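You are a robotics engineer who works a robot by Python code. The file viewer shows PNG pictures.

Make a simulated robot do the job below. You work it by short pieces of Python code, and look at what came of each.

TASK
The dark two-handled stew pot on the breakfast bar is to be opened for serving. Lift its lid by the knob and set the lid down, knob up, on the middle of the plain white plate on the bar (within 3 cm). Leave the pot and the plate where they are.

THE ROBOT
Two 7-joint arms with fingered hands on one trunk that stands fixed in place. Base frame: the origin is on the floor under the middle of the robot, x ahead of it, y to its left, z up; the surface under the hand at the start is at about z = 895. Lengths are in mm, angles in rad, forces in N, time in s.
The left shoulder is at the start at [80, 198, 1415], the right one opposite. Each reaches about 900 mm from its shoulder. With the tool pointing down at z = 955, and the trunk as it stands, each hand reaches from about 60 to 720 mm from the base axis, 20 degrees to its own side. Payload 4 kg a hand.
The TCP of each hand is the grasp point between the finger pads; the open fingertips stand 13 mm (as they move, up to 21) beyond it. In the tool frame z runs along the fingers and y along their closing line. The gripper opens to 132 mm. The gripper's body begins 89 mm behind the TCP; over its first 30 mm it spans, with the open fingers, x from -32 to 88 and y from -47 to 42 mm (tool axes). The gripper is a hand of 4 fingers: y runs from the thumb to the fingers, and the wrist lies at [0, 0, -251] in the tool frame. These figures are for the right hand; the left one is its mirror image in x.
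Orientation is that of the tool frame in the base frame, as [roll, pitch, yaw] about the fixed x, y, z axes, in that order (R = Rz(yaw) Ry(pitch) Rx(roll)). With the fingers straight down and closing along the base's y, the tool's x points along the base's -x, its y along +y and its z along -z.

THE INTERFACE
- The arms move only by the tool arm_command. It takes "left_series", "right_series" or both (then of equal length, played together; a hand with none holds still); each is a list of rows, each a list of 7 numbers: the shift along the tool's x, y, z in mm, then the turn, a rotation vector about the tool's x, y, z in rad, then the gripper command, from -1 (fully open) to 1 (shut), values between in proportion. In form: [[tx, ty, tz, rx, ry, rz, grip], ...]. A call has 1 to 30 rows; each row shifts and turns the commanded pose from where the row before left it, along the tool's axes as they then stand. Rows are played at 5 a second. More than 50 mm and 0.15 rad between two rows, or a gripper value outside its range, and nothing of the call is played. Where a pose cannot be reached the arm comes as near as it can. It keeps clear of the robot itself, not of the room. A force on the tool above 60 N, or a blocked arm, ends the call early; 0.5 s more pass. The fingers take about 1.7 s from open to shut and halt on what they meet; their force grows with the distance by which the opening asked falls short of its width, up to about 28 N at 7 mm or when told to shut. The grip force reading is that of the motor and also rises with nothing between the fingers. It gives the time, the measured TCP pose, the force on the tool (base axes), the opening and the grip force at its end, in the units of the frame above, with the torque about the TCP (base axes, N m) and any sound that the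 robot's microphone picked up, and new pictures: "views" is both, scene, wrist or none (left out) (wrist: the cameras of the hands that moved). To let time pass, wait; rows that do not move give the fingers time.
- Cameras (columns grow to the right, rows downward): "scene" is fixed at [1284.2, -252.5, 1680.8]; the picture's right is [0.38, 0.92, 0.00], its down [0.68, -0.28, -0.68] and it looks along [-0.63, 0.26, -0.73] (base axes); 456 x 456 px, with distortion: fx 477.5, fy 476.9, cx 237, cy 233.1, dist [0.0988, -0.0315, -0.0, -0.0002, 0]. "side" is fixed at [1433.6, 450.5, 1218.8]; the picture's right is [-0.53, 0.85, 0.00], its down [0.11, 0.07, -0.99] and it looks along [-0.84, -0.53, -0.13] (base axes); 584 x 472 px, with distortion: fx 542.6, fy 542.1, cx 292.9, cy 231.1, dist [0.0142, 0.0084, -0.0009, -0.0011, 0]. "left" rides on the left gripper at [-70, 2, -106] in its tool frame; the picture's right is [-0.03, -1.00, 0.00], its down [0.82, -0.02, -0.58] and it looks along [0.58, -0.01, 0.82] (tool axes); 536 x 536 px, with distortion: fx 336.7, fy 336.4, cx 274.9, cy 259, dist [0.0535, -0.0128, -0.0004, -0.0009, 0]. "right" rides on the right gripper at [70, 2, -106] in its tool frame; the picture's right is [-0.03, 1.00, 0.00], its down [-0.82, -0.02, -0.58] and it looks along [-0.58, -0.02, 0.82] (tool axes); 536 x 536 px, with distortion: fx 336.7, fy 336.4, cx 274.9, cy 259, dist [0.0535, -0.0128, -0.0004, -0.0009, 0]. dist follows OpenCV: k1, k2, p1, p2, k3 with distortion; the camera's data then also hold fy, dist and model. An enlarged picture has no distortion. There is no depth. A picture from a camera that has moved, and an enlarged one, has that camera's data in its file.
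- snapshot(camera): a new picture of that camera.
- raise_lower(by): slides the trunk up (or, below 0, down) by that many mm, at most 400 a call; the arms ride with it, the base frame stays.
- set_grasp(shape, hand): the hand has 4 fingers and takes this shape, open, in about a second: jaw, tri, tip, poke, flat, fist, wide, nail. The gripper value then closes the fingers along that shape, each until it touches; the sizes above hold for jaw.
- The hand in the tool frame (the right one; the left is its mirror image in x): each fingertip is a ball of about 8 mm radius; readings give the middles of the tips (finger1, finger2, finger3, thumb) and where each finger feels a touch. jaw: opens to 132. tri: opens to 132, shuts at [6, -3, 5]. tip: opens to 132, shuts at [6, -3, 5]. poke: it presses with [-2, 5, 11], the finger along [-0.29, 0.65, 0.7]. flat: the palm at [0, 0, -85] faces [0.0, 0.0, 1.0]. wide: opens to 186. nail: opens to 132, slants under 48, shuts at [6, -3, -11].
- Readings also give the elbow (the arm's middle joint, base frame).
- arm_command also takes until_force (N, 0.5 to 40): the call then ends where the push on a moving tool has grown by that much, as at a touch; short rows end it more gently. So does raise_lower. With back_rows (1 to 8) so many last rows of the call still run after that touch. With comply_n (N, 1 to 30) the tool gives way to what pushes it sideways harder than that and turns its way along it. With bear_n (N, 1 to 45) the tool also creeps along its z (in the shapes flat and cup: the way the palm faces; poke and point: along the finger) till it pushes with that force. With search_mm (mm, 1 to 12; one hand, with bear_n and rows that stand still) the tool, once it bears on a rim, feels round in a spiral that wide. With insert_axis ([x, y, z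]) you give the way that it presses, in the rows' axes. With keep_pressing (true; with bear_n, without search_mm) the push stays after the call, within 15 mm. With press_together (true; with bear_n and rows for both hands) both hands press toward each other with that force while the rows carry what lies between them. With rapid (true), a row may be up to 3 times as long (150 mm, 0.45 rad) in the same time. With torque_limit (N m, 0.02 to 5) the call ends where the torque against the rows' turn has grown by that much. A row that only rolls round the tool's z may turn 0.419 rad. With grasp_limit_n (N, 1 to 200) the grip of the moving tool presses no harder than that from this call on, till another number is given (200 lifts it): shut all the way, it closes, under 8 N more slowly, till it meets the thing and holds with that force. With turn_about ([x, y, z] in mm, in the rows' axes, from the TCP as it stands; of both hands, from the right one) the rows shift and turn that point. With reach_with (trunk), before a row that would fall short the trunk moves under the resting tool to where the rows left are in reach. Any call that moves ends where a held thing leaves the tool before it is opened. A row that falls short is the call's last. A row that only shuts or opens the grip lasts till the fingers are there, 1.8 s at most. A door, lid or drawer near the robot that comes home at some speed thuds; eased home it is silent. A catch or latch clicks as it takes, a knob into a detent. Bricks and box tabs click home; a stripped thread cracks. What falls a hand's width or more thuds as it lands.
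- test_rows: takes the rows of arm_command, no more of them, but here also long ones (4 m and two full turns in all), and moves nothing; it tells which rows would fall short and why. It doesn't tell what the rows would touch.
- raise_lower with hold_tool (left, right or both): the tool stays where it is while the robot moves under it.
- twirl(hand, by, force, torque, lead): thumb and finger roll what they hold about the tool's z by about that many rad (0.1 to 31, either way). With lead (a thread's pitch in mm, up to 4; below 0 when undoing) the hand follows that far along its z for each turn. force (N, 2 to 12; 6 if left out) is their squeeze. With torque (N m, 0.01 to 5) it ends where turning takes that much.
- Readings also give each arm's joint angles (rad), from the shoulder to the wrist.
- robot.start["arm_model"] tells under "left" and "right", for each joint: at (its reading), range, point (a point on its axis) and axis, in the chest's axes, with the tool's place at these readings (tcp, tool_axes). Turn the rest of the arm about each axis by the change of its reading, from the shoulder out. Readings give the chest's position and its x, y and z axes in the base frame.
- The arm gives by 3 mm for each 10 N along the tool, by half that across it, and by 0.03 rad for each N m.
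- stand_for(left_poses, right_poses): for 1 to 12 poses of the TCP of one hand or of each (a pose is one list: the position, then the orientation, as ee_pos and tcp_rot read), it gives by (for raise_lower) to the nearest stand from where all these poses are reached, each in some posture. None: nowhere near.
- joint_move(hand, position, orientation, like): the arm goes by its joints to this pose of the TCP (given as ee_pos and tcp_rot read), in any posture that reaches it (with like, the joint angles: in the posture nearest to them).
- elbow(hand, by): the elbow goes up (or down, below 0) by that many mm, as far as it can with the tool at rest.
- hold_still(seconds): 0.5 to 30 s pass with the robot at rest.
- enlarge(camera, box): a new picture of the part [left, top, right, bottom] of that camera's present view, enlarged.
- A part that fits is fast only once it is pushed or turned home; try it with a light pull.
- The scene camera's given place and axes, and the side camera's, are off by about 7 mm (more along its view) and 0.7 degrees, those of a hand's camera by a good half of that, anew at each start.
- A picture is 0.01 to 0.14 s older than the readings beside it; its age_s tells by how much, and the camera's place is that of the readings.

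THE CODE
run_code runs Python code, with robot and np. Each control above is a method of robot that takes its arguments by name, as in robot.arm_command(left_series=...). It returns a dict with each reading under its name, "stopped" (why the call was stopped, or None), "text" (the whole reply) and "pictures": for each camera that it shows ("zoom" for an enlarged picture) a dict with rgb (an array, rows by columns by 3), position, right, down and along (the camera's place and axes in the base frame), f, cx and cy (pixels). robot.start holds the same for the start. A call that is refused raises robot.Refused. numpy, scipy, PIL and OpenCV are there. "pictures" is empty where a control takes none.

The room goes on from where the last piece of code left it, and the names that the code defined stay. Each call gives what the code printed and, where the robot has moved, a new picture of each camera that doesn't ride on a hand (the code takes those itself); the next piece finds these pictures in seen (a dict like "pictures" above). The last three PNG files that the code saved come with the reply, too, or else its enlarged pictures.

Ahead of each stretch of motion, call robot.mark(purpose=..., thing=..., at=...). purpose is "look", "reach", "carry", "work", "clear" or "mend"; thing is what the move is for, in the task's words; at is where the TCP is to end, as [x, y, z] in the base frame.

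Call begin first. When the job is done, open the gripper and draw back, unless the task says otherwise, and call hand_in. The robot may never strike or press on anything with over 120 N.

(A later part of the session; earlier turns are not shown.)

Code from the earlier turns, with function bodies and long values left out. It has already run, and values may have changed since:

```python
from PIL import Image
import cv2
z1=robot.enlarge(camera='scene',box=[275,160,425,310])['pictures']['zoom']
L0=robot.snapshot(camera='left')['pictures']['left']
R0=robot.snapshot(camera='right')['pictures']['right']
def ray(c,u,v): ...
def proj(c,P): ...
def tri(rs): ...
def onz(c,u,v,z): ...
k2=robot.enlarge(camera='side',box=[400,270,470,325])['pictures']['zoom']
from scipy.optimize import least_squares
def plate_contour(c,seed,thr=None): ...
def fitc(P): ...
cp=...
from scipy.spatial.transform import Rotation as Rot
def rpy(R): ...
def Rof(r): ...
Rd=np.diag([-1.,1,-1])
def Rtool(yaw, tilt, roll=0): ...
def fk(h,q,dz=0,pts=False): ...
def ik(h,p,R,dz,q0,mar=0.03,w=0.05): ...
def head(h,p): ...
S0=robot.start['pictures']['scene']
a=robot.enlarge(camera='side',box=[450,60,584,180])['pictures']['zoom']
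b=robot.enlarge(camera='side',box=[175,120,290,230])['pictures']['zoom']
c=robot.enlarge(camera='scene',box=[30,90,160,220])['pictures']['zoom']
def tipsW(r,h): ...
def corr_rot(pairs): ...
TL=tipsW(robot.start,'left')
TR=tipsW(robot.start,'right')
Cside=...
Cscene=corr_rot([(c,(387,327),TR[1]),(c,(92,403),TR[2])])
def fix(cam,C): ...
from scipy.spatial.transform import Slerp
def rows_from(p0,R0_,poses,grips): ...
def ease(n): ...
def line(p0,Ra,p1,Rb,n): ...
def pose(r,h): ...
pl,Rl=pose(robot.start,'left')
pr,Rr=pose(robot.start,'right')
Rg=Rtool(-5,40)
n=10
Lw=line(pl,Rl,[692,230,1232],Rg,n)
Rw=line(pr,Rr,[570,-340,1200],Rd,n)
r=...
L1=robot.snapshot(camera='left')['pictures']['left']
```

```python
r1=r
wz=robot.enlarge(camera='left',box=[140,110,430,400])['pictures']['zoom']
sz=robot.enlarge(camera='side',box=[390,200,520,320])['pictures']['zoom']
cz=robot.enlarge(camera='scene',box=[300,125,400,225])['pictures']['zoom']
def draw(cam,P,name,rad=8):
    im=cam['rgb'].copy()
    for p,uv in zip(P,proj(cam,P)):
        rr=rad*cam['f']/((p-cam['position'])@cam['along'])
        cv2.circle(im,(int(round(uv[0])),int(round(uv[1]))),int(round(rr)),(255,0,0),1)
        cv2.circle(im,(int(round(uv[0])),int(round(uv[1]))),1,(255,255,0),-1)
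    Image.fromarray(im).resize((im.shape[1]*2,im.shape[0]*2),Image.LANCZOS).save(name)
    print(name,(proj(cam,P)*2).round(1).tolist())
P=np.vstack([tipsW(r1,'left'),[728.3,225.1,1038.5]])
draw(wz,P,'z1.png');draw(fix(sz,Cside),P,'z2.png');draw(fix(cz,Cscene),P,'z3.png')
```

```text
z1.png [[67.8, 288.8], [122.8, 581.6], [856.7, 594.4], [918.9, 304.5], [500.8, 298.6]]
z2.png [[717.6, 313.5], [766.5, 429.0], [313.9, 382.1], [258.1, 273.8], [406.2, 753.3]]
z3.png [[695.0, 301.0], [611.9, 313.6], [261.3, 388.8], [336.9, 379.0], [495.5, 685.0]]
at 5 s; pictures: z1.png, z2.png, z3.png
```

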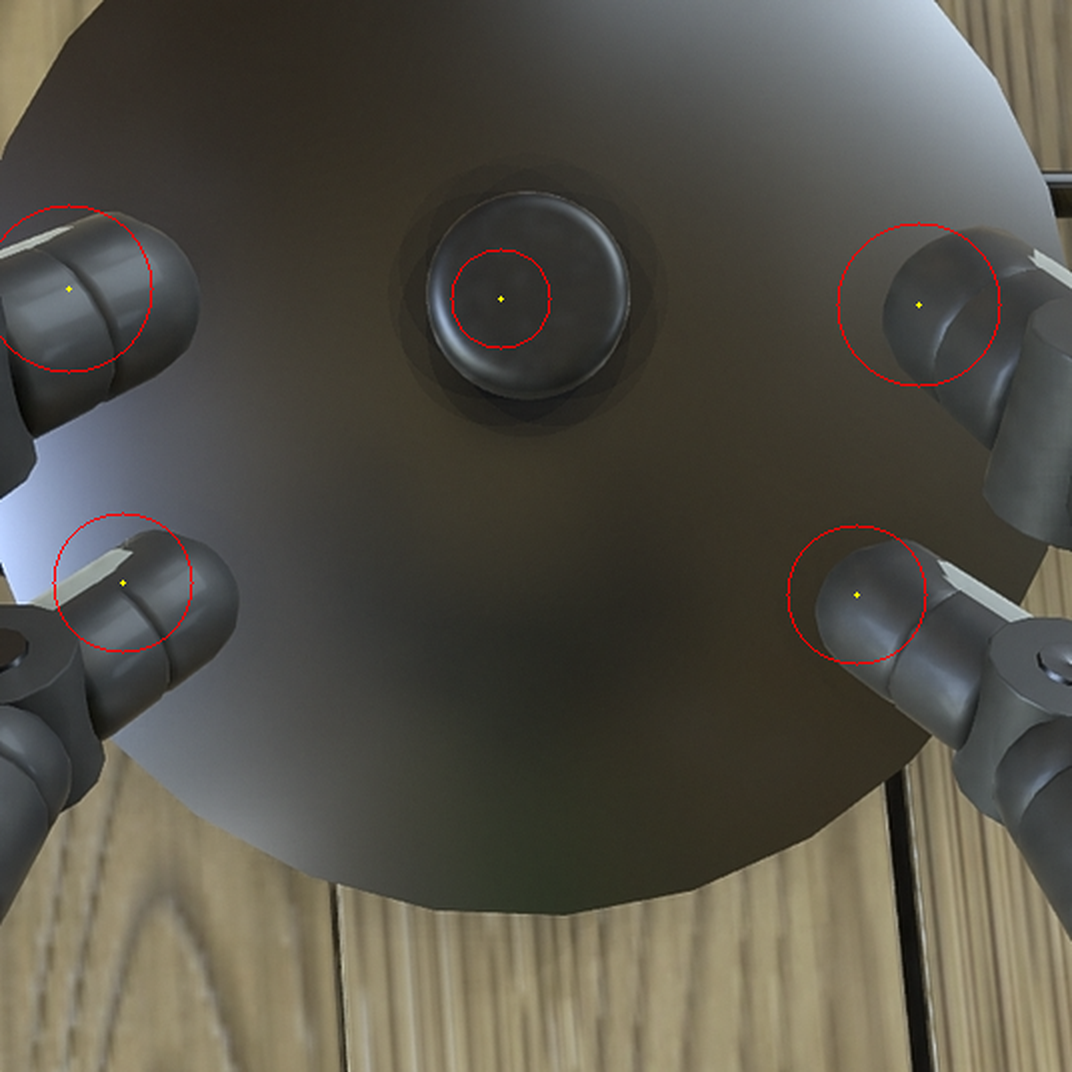

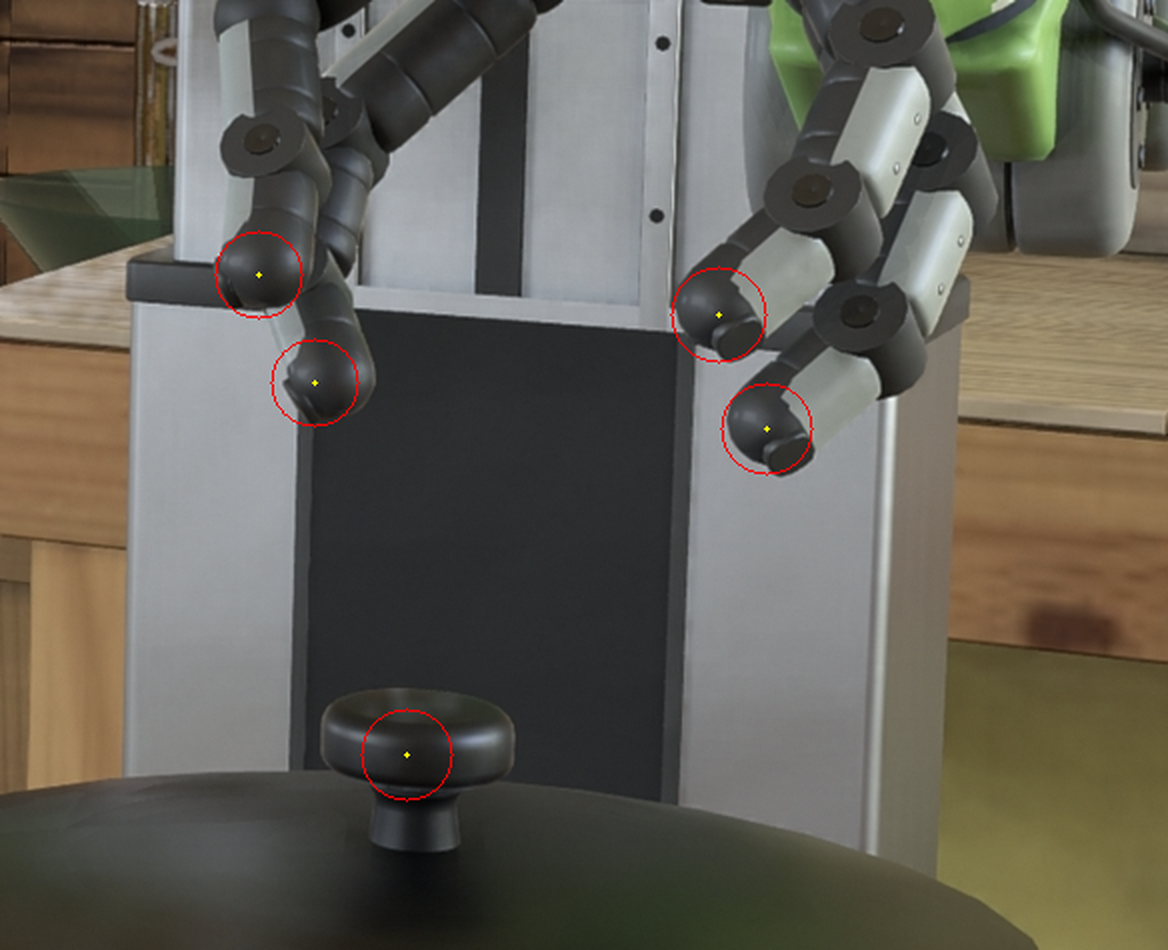

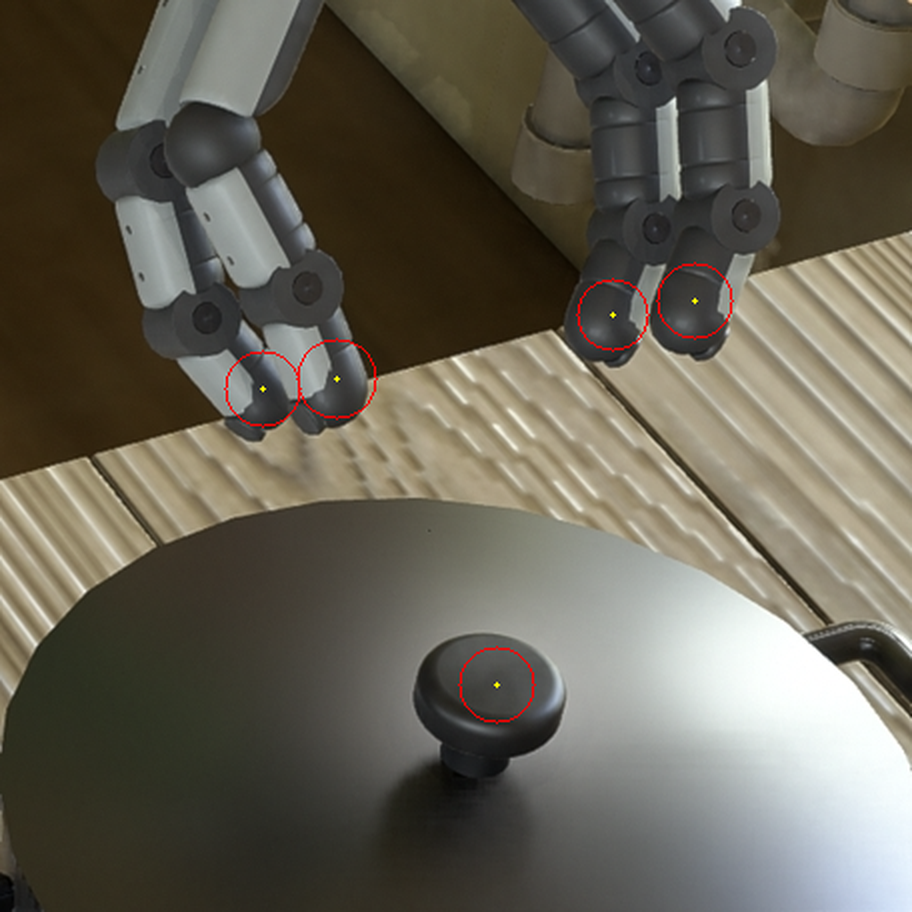

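```python
T1=tipsW(r1,'left')
Cw=corr_rot([(wz,(np.array(uv)/2),P_) for uv,P_ in zip([(112,298),(168,600),(884,609),(963,310)],T1)])
Cs=corr_rot([(sz,(np.array(uv)/2),P_) for uv,P_ in zip([(718,312),(769,426),(330,380),(263,272)],T1)])
Cc=corr_rot([(cz,(np.array(uv)/2),P_) for uv,P_ in zip([(692,314),(604,324),(259,393),(330,388)],T1)])
KN,e=tri([ray(fix(wz,Cw),264,148),ray(fix(sz,Cs),209,369),ray(fix(cz,Cc),245,348.5)]);print(KN,e)
KN=0.5*(KN+np.array([730,226,1040.5]))
off=np.array([17.7,-0.3,5.3])
pg=KN+[0,0,-5]-Rg@off;print(pg)
p0,Ra=pose(r1,'left')
robot.mark(purpose='reach',thing='knob of the stew pot lid',at=[float(x) for x in pg])
n=7
r=robot.arm_command(left_series=rows_from(p0,Ra,line(p0,Ra,pg,Rg,n),list(np.linspace(0.03,0.2,n))))
print(r['text']);r2=r
print(tipsW(r,'left'))
wz2=robot.enlarge(camera='left',box=[160,150,400,390])['pictures']['zoom']
sz2=robot.enlarge(camera='side',box=[390,245,490,325])['pictures']['zoom']
cz2=robot.enlarge(camera='scene',box=[310,155,400,245])['pictures']['zoom']
P=np.vstack([tipsW(r2,'left'),KN])
draw(fix(wz2,Cw),P,'z1.png');draw(fix(sz2,Cs),P,'z2.png');draw(fix(cz2,Cc),P,'z3.png')
```

```text
[ 729.80157771  225.74236194 1040.24430114] [np.float64(0.9243526954168376), np.float64(1.2526244568121687), np.float64(1.8099351350361657)]
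[ 740.04051566  225.28521578 1050.80952681]
clock: 7.0
left_ee_pos: [739.1, 225.8, 1049.9]
left_tcp_rot: [-3.141, 0.694, 3.057]
left_contact_force: [-0.2, 0.0, -0.6]
left_ft_torque: [-0.04, 0.0, 0.03]
left_finger_gap: 53.1
left_finger_force: 0.0
left_shape: jaw
left_fingertips: [[-17.6, 34.1, 5.2], [17.9, 33.8, 4.9], [17.9, -34.0, 4.6], [-17.8, -34.0, 5.1]]
left_joint angles: [0.086, 0.295, 0.948, 0.894, 0.646, -1.74, 1.962]
left_elbow: [299.4, 218.0, 1111.2]
right_ee_pos: [569.3, -341.6, 1076.1]
right_tcp_rot: [3.141, -0.001, 3.141]
right_contact_force: [-1.0, 0.1, 0.0]
right_ft_torque: [0.03, -0.01, -0.01]
right_finger_gap: 132.0
right_finger_force: 0.0
right_shape: jaw
right_fingertips: [[18.6, 74.5, 5.1], [-18.1, 73.8, 4.7], [-18.1, -73.5, 4.9], [18.8, -74.0, 4.9]]
right_joint angles: [0.288, 0.415, 1.459, 0.162, 1.934, 2.766, 0.075]
right_elbow: [288.2, -262.3, 1224.6]
left joints allow a turn about the tool's z of: [5.061, -1.047]
trunk travel left (down, up): [-700.0, 140.0]
chest position: [3.5, -0.2, 1292.6]
chest axes: [[1.0, 0.0, -0.0033], [0.0, 1.0, 0.0003], [0.0033, -0.0003, 1.0]]
[[ 758.78853633  258.34978469 1057.1445189 ]
 [ 731.38084447  260.37292214 1034.66885781]
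 [ 725.43550838  192.83393637 1034.93035346]
 [ 753.09838434  190.48796508 1057.38033592]]
z1.png [[142.0, 209.4], [192.9, 559.0], [913.9, 578.4], [984.4, 225.0], [559.7, 549.6]]
z2.png [[721.1, 521.7], [803.2, 671.5], [244.8, 578.9], [144.9, 434.7], [507.4, 578.6]]
z3.png [[695.6, 451.0], [600.7, 445.4], [287.1, 514.6], [370.9, 524.3], [451.0, 464.5]]
at 7 s; pictures: scene, side, z1.png, z2.png, z3.png
```

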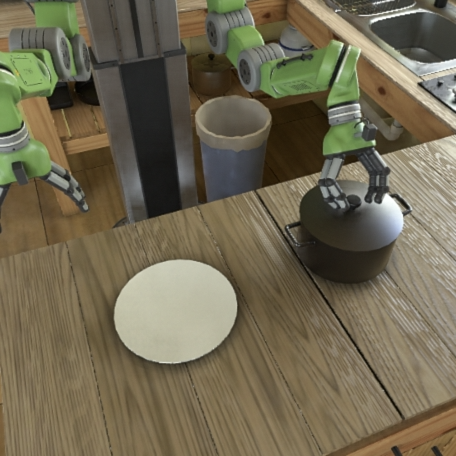

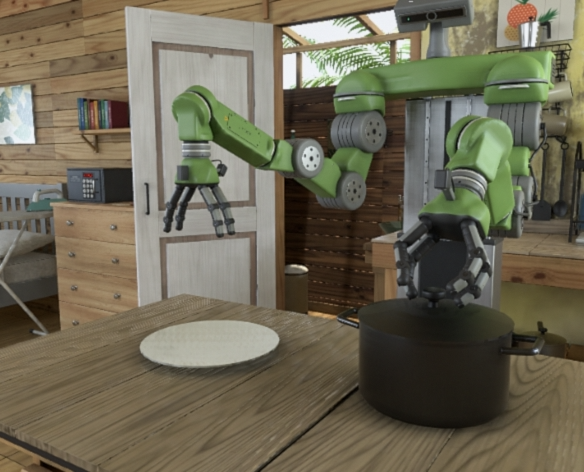

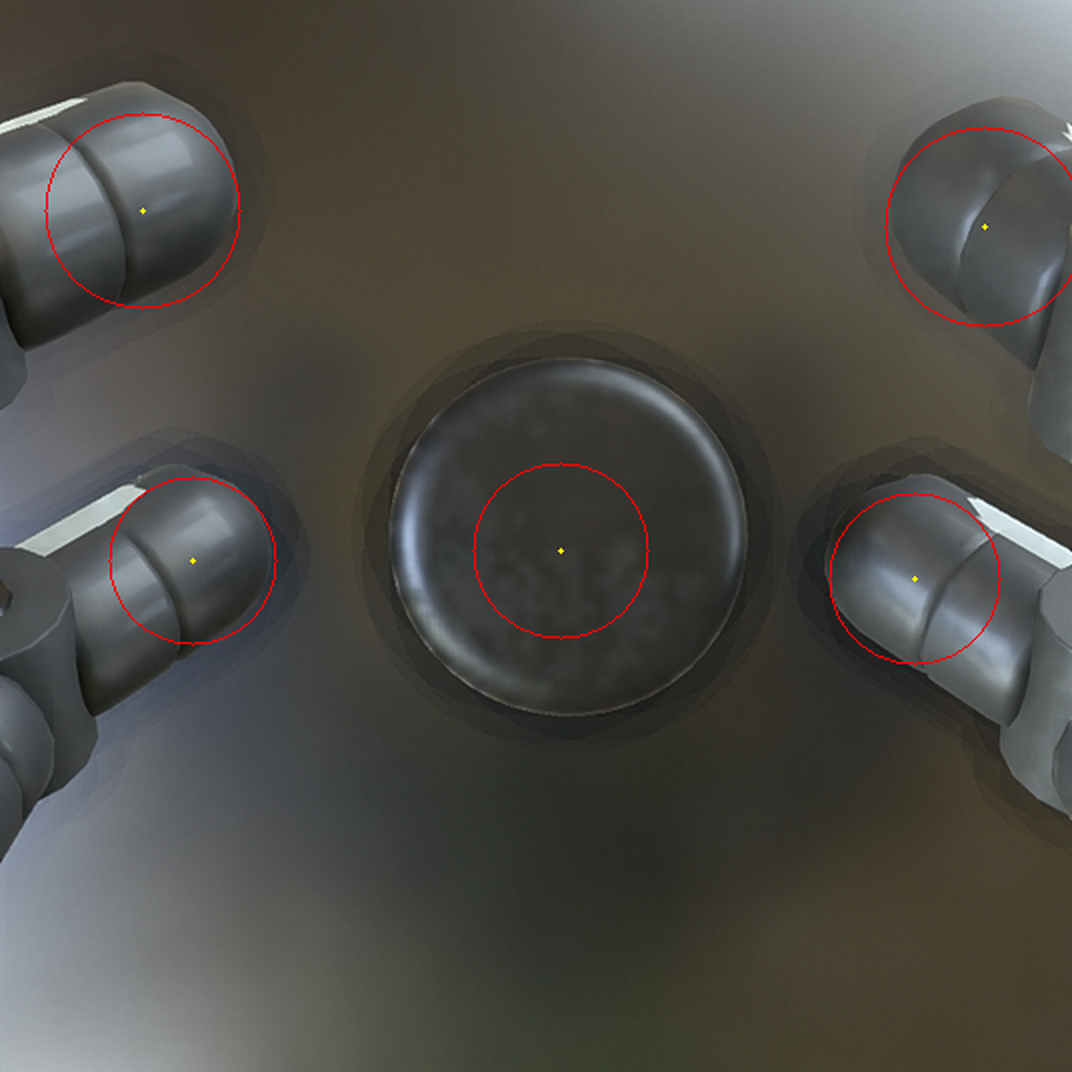

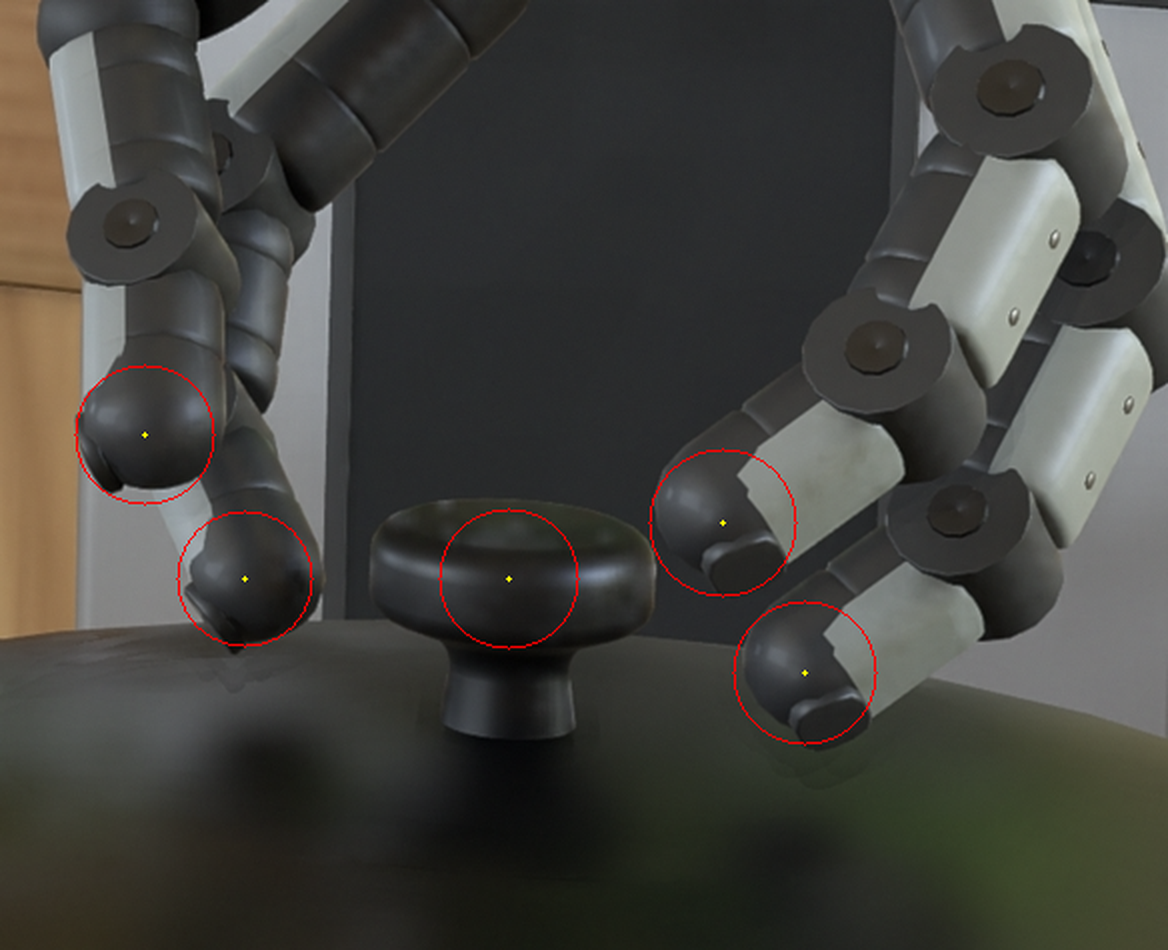

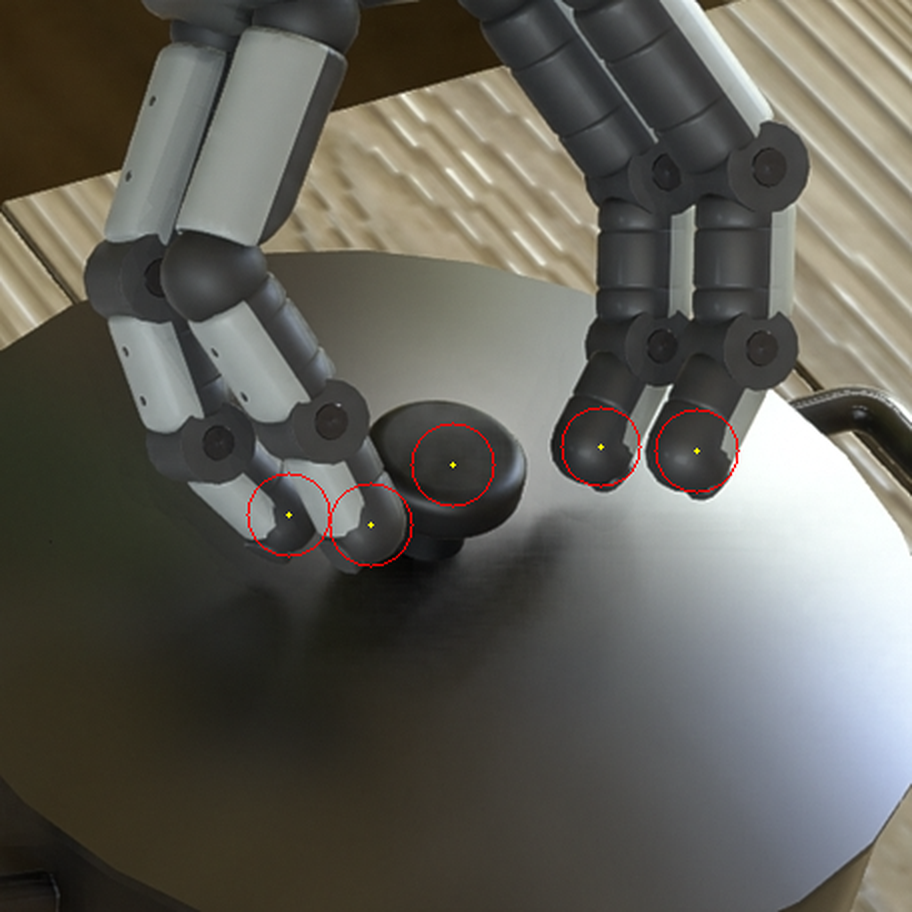

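```python
p0,Ra=pose(r2,'left')
d=Ra.T@np.array([1.5,-1.3,0])
robot.mark(purpose='reach',thing='knob of the stew pot lid',at=[float(x) for x in p0+[1.5,-1.3,0]])
r=robot.arm_command(left_series=[[float(d[0]),float(d[1]),float(d[2]),0,0,0,0.35],[0,0,0,0,0,0,1.0],[0,0,0,0,0,0,1.0]])
print(r['text']);r3=r
print(tipsW(r,'left'))
wz3=robot.enlarge(camera='left',box=[160,150,400,390])['pictures']['zoom']
sz3=robot.enlarge(camera='side',box=[390,245,490,325])['pictures']['zoom']
Image.fromarray(wz3['rgb']).save('z1.png');Image.fromarray(sz3['rgb']).save('z2.png')
```

```text
clock: 12.4
left_ee_pos: [740.4, 224.4, 1049.3]
left_tcp_rot: [3.14, 0.695, 3.058]
left_contact_force: [-0.1, -0.4, -1.5]
left_mean force: [0.08, -0.2, -1.13]
left_ft_torque: [-0.04, -0.01, -0.02]
left_finger_gap: 7.1
left_finger_force: 28.0
left_shape: jaw
left_fingertips: [[-17.2, 4.3, 3.9], [18.0, 12.0, 2.6], [18.7, -12.3, 2.0], [-17.3, -4.5, 4.6]]
left_touch: [-, [17.9, 6.9, 2.3], [17.9, -8.1, 2.2], -]
left_joint angles: [0.082, 0.302, 0.942, 0.89, 0.641, -1.733, 1.96]
left_elbow: [297.2, 216.2, 1113.7]
right_ee_pos: [569.3, -341.6, 1076.0]
right_tcp_rot: [3.141, -0.001, 3.141]
right_contact_force: [-0.3, 0.2, 0.8]
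right_mean force: [-0.01, 0.25, 0.36]
right_ft_torque: [0.0, -0.03, 0.0]
right_finger_gap: 132.0
right_finger_force: 0.1
right_shape: jaw
right_fingertips: [[18.6, 74.5, 5.1], [-18.1, 73.8, 4.7], [-18.1, -73.5, 4.9], [18.8, -74.0, 4.9]]
right_joint angles: [0.288, 0.415, 1.459, 0.162, 1.934, 2.766, 0.075]
right_elbow: [288.2, -262.3, 1224.6]
left joints allow a turn about the tool's z of: [5.061, -1.047]
trunk travel left (down, up): [-700.0, 140.0]
chest position: [3.6, -0.1, 1292.6]
chest axes: [[1.0, 0.0, -0.0034], [0.0, 1.0, 0.0002], [0.0034, -0.0002, 1.0]]
[[ 756.40835173  227.37998884 1057.32448387]
 [ 729.27258623  237.37853165 1035.79080391]
 [ 726.34962036  213.237364   1035.77364094]
 [ 756.20587183  218.56724838 1056.84012096]]
at 13 s; pictures: scene, side, z1.png, z2.png
```

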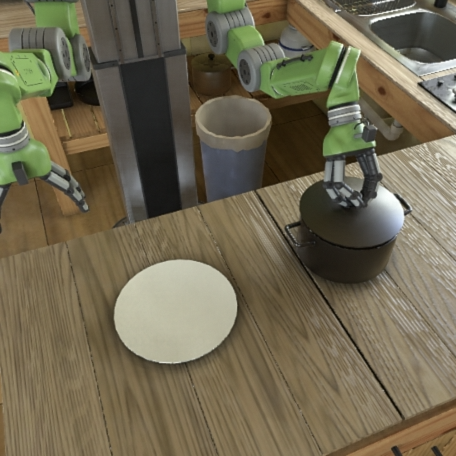

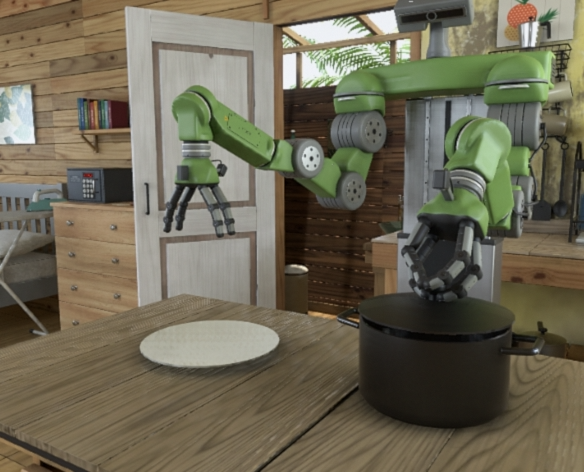

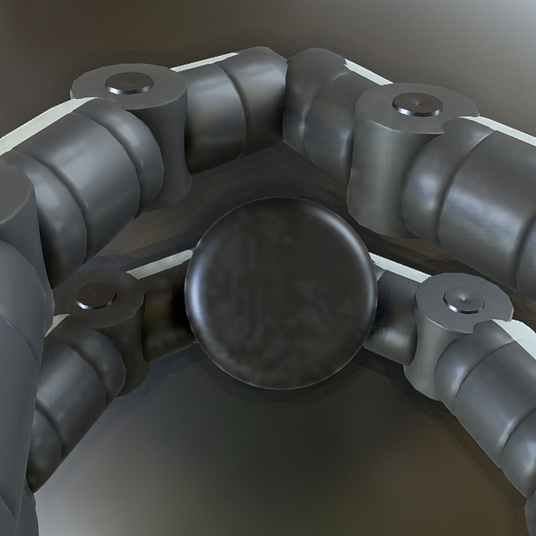

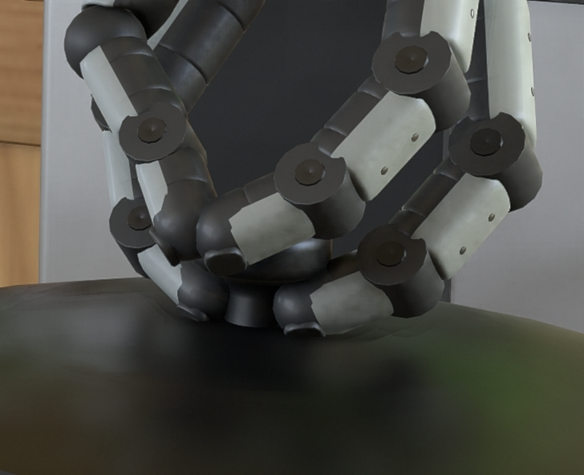

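```python
p0,Ra=pose(r3,'left')
pt=p0+[0,0,48]
robot.mark(purpose='carry',thing='stew pot lid',at=[float(x) for x in pt])
n=6
r=robot.arm_command(left_series=rows_from(p0,Ra,line(p0,Ra,pt,Ra,n),[1.0]*n))
print(r['text']);r4=r
L4=robot.snapshot(camera='left')['pictures']['left']
sz4=robot.enlarge(camera='side',box=[335,220,545,390])['pictures']['zoom']
cz4=robot.enlarge(camera='scene',box=[280,140,430,290])['pictures']['zoom']
Image.fromarray(L4['rgb']).save('z1.png')
Image.fromarray(sz4['rgb']).resize((sz4['rgb'].shape[1]*2,sz4['rgb'].shape[0]*2),Image.LANCZOS).save('z2.png')
Image.fromarray(cz4['rgb']).resize((912,912),Image.LANCZOS).save('z3.png')
```

```text
clock: 14.4
left_ee_pos: [741.0, 223.8, 1098.3]
left_tcp_rot: [3.141, 0.7, 3.048]
left_contact_force: [0.4, -0.8, -1.5]
left_ft_torque: [0.01, -0.01, 0.02]
left_finger_gap: 7.1
left_finger_force: 28.2
left_shape: jaw
left_fingertips: [[-17.2, 4.3, 3.9], [18.0, 12.0, 2.6], [18.7, -12.3, 2.0], [-17.3, -4.5, 4.6]]
left_touch: [-, [17.6, 6.9, 2.1], [18.7, -7.4, 2.0], -]
left_joint angles: [0.084, 0.363, 1.011, 0.841, 0.696, -1.843, 2.012]
left_elbow: [310.9, 216.6, 1140.0]
right_ee_pos: [569.4, -341.6, 1076.0]
right_tcp_rot: [3.141, -0.001, 3.141]
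right_contact_force: [-0.4, 0.1, -0.5]
right_ft_torque: [0.01, 0.01, -0.04]
right_finger_gap: 132.0
right_finger_force: 0.0
right_shape: jaw
right_fingertips: [[18.6, 74.5, 5.1], [-18.1, 73.8, 4.7], [-18.1, -73.5, 4.9], [18.8, -74.0, 4.9]]
right_joint angles: [0.288, 0.414, 1.461, 0.162, 1.932, 2.766, 0.075]
right_elbow: [288.2, -262.3, 1224.6]
left joints allow a turn about the tool's z of: [5.061, -1.047]
trunk travel left (down, up): [-700.0, 140.0]
chest position: [3.7, -0.1, 1292.6]
chest axes: [[1.0, 0.0, -0.0034], [0.0, 1.0, 0.0002], [0.0034, -0.0002, 1.0]]
at 15 s; pictures: scene, side, z1.png, z2.png, z3.png
```

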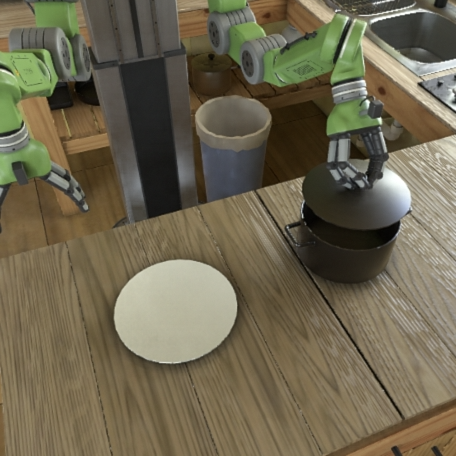

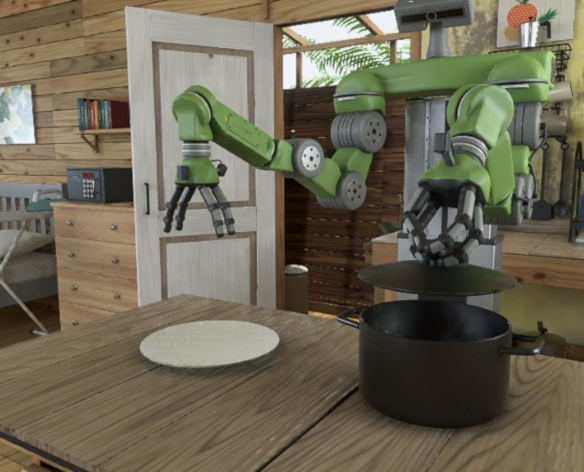

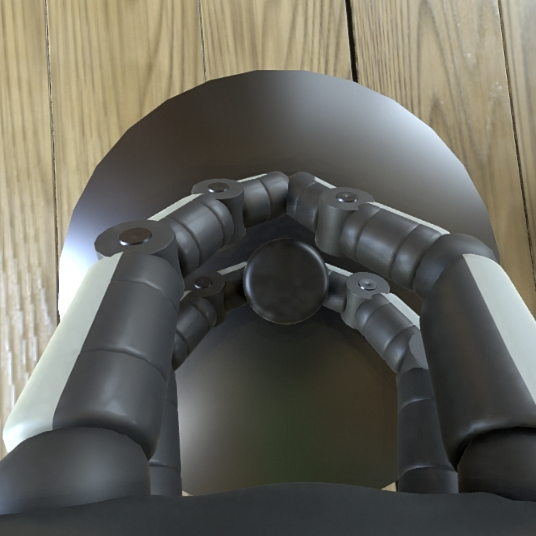

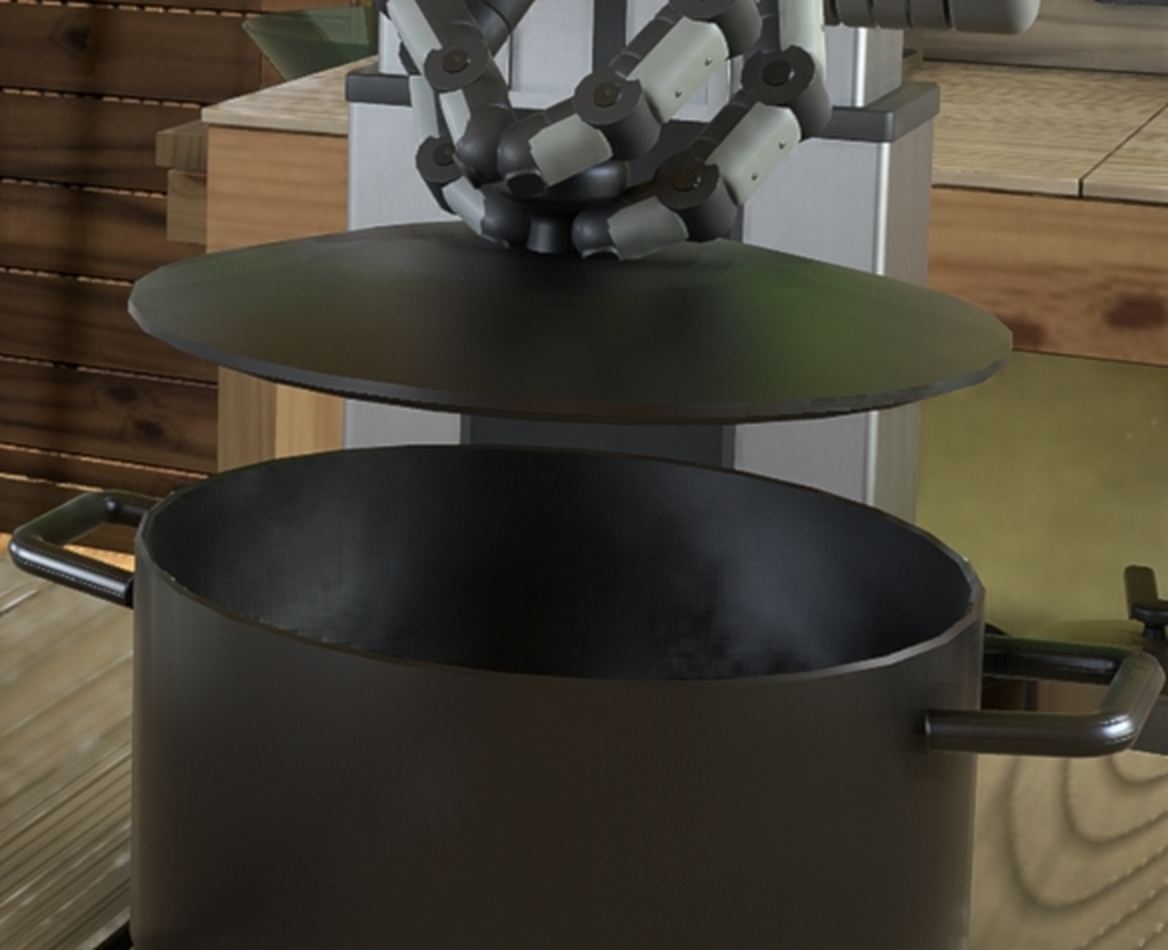

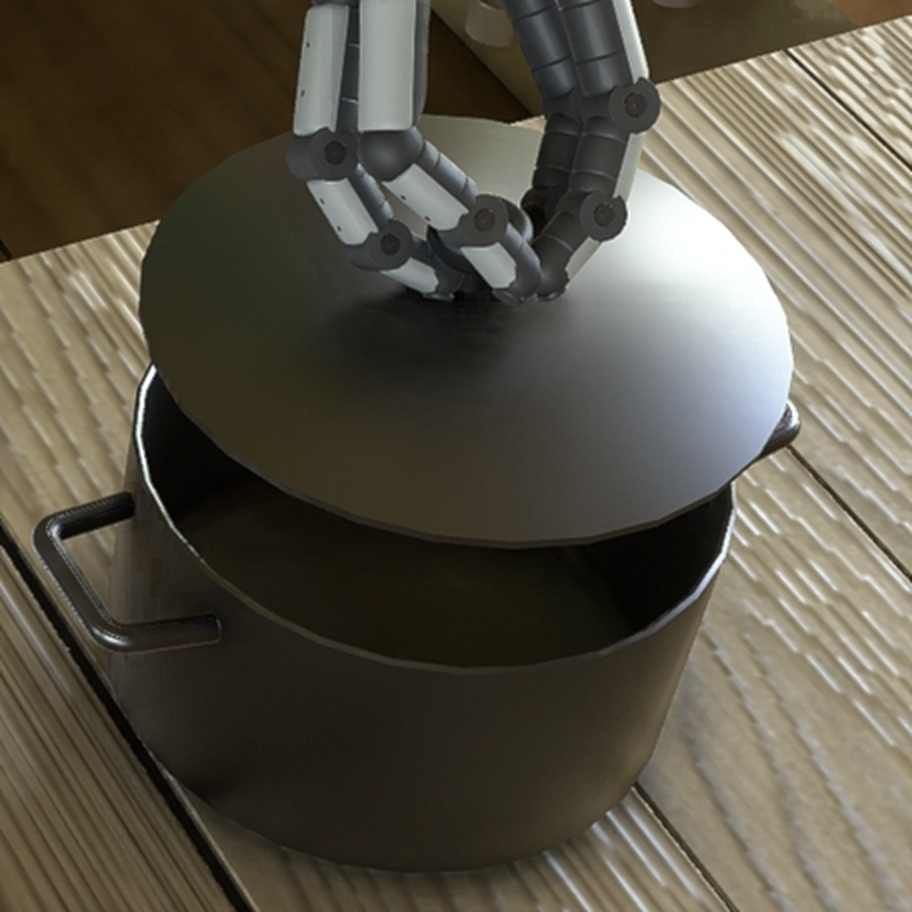

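```python
def circ_fit(obs,x0,r=None):
    def res(x):
        cen=x[:3];nrm=np.array([x[3],x[4],1.]);nrm/=np.linalg.norm(nrm);rr=r or x[5]
        u=np.cross([0,1,0],nrm);u/=np.linalg.norm(u);v=np.cross(nrm,u)
        t=np.linspace(0,2*np.pi,1441);C=cen+rr*(np.outer(np.cos(t),u)+np.outer(np.sin(t),v))
        out=[]
        for cam,pts in obs:
            uv=proj(cam,C);sc=((cen-cam['position'])@cam['along'])/cam['f']
            for p in pts:
                i=min(np.argmin(np.linalg.norm(uv-p,axis=1)),1439);tt=uv[i+1]-uv[i];tt/=np.linalg.norm(tt)
                out.append((tt[0]*(p[1]-uv[i][1])-tt[1]*(p[0]-uv[i][0]))*sc)
        return np.array(out)
    s=least_squares(res,x0,x_scale=[1,1,1,.01,.01,1],diff_step=None)
    return s.x,np.std(s.fun)
obs=[(fix(L4,Cw),np.array([(59,300),(66,235),(88,175),(124,131),(165,100),(212,79),(262,70),(312,72),(361,84),(409,112),(452,152),(483,205),(498,255)],float)),
(fix(sz4,Cs),np.array([(128,303),(160,268),(150,330),(230,360),(350,383),(480,398),(620,404),(770,403),(900,390),(985,367),(1012,340),(975,308)],float)/2),
(fix(cz4,Cc),np.array([(140,290),(155,225),(190,183),(240,150),(290,131),(450,116),(520,124),(690,195),(750,250),(785,315),(793,370),(775,430),(725,482),(650,520),(560,540),(470,537),(370,518),(280,482),(205,430),(155,360)],float)/2)]
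x,e=circ_fit(obs,np.array([730,225,1060,0,0,102.]));print(x,e,np.degrees(x[3:5]))
p4,R4=pose(r4,'left')
lidc_t=R4.T@(x[:3]-p4);nl=np.array([x[3],x[4],1.]);nl/=np.linalg.norm(nl);lidn_t=R4.T@nl
print(lidc_t,lidn_t)
PLc=np.array([748,-157,912.])
for T in (40,38,37):
    Rp_=Rtool(-28,T);pp=np.r_[PLc[:2],1060]-Rp_@lidc_t
    print(T,pp,Rp_@lidn_t,robot.test_rows(left_series=rows_from(p4,R4,[(pp,Rp_),(pp-[0,0,50],Rp_)],[1,1]))['text'])
```

```text
[ 7.28425039e+02  2.24784966e+02  1.06530314e+03 -1.88259072e-02
 -1.21707357e-02  1.02836652e+02] 0.8427215370630011 [-1.07864503 -0.69733179]
[30.9033314  -0.20469261 17.11241181] [-0.63059338 -0.01341348 -0.77599747]
40 [ 759.28629174 -162.76919904 1092.97314649] [-0.02019396 -0.00445439  0.99978616] every row is in reach
left fingertips at the last pose, as now bent (base frame): [[777.0, -167.0, 1051.0], [755.0, -146.0, 1030.0], [743.0, -168.0, 1030.0], [773.0, -175.0, 1051.0]]
38 [ 760.29552358 -163.30581713 1092.51075512] [ 0.01062234 -0.02083971  0.9997264 ] every row is in reach
left fingertips at the last pose, as now bent (base frame): [[778.0, -167.0, 1050.0], [756.0, -147.0, 1030.0], [744.0, -169.0, 1030.0], [774.0, -175.0, 1050.0]]
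37 [ 760.79464198 -163.5712031  1092.26466883] [ 0.02602511 -0.02902951  0.9992397 ] every row is in reach
left fingertips at the last pose, as now bent (base frame): [[779.0, -168.0, 1050.0], [756.0, -147.0, 1030.0], [744.0, -169.0, 1030.0], [775.0, -176.0, 1050.0]]
at 17 s; pictures: scene, side
```

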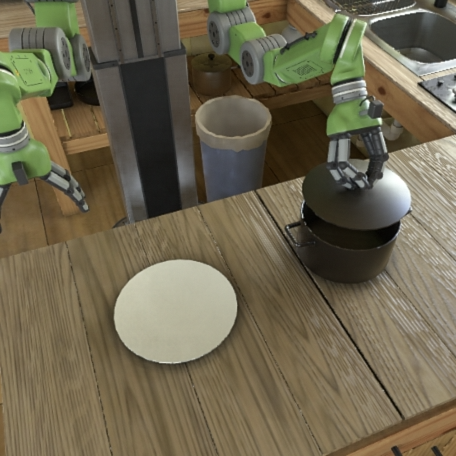

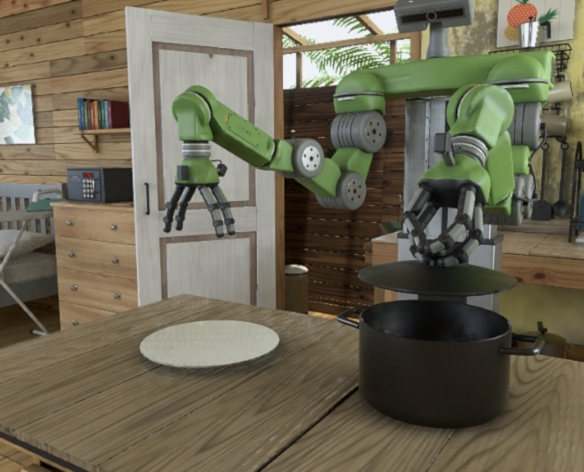

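```python
Rp0=Rtool(-28,40);nn=Rp0@lidn_t
Rp=Rot.from_rotvec(np.cross(nn,[0,0,1])).as_matrix()@Rp0
pp=np.r_[PLc[:2],1018]-Rp@lidc_t;print(pp)
n=16
W=line(p4,R4,pp,Rp,n)
W2=[]
for (p_,R_),s in zip(W,ease(n)):
    u=np.clip((s-0.55)/0.45,0,1);u=u*u*(3-2*u)
    W2.append((np.r_[p_[:2],p4[2]+(pp[2]-p4[2])*u],R_))
rows=rows_from(p4,R4,W2,[1.0]*n)
t=robot.test_rows(left_series=rows)['text'];print(t)
if t.startswith('every row'):
    robot.mark(purpose='carry',thing='stew pot lid, to the white plate',at=[float(pp[0]),float(pp[1]),float(pp[2]-80)])
    r=robot.arm_command(left_series=rows);print(r['text'])
    if r['stopped'] is None and np.linalg.norm(np.array(r['left_ee_pos'])-pp)<8:
        L5a=robot.snapshot(camera='left')['pictures']['left'];r5a=r
        Image.fromarray(L5a['rgb']).save('z0.png')
        r=robot.raise_lower(by=-80);print(r['text'])
    r5=r
    L5=robot.snapshot(camera='left')['pictures']['left']
    sz5=robot.enlarge(camera='side',box=[125,260,295,390])['pictures']['zoom']
    cz5=robot.enlarge(camera='scene',box=[95,225,255,385])['pictures']['zoom']
    Image.fromarray(L5['rgb']).save('z1.png')
    Image.fromarray(sz5['rgb']).resize((sz5['rgb'].shape[1]*2,sz5['rgb'].shape[0]*2),Image.LANCZOS).save('z2.png')
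    Image.fromarray(cz5['rgb']).resize((912,912),Image.LANCZOS).save('z3.png')
```

```text
[ 759.95006103 -162.62278461 1050.7638942 ]
every row is in reach
left fingertips at the last pose, as now bent (base frame): [[778.0, -167.0, 1059.0], [755.0, -146.0, 1038.0], [744.0, -168.0, 1038.0], [773.0, -175.0, 1059.0]]
clock: 22.7
left_ee_pos: [762.4, -165.1, 1048.2]
left_tcp_rot: [-3.129, 0.684, 2.667]
left_contact_force: [-0.6, 0.3, -2.0]
left_ft_torque: [-0.01, -0.02, 0.0]
left_finger_gap: 7.1
left_finger_force: 28.1
left_shape: jaw
left_fingertips: [[-17.2, 4.3, 3.9], [18.0, 12.0, 2.6], [18.1, -12.3, 2.1], [-17.3, -4.5, 4.6]]
left_touch: [-, [17.7, 7.0, 2.3], [17.2, -7.9, 1.9], -]
left_joint angles: [-0.487, 0.923, 0.487, 0.442, 0.396, -1.375, 1.967]
left_elbow: [350.6, 53.1, 1197.3]
right_ee_pos: [568.9, -343.5, 1075.6]
right_tcp_rot: [3.141, -0.001, 3.141]
right_contact_force: [0.5, -0.5, 0.1]
right_ft_torque: [-0.04, 0.04, 0.0]
right_finger_gap: 132.0
right_finger_force: 0.0
right_shape: jaw
right_fingertips: [[18.6, 74.5, 5.1], [-18.1, 73.8, 4.7], [-18.1, -73.5, 4.9], [18.8, -74.0, 4.9]]
right_joint angles: [0.288, 0.424, 1.473, 0.143, 1.925, 2.775, 0.066]
right_elbow: [288.2, -262.3, 1224.6]
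left joints allow a turn about the tool's z of: [4.887, -1.047]
trunk travel left (down, up): [-700.0, 140.0]
chest position: [4.2, -1.0, 1289.7]
chest axes: [[1.0, 0.0, -0.0037], [0.0, 1.0, 0.0016], [0.0037, -0.0016, 1.0]]
clock: 24.5
left_ee_pos: [761.7, -164.1, 968.8]
left_tcp_rot: [-3.129, 0.684, 2.667]
left_contact_force: [0.5, -0.1, -2.5]
left_ft_torque: [0.0, -0.04, 0.0]
left_finger_gap: 7.1
left_finger_force: 27.8
left_shape: jaw
left_fingertips: [[-17.2, 4.3, 3.9], [18.0, 12.0, 2.6], [18.1, -12.3, 2.1], [-17.3, -4.5, 4.6]]
left_touch: [-, [18.2, 7.7, 2.0], [17.9, -9.2, 1.8], -]
left_joint angles: [-0.487, 0.927, 0.457, 0.475, 0.398, -1.382, 1.969]
left_elbow: [352.4, 52.5, 1116.3]
right_ee_pos: [568.4, -341.7, 996.4]
right_tcp_rot: [3.141, 0.0, 3.141]
right_contact_force: [-0.4, 0.4, 0.0]
right_ft_torque: [-0.03, 0.0, -0.03]
right_finger_gap: 132.0
right_finger_force: 0.0
right_shape: jaw
right_fingertips: [[18.6, 74.5, 5.1], [-18.1, 73.8, 4.7], [-18.1, -73.5, 4.9], [18.8, -74.0, 4.9]]
right_joint angles: [0.286, 0.419, 1.471, 0.148, 1.934, 2.766, 0.075]
right_elbow: [289.8, -257.0, 1144.3]
trunk travel left (down, up): [-620.0, 220.0]
chest position: [5.2, -1.7, 1211.2]
chest axes: [[1.0, 0.0, -0.0036], [0.0, 1.0, 0.0014], [0.0036, -0.0014, 1.0]]
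at 25 s; pictures: scene, side, z1.png, z2.png, z3.png
```

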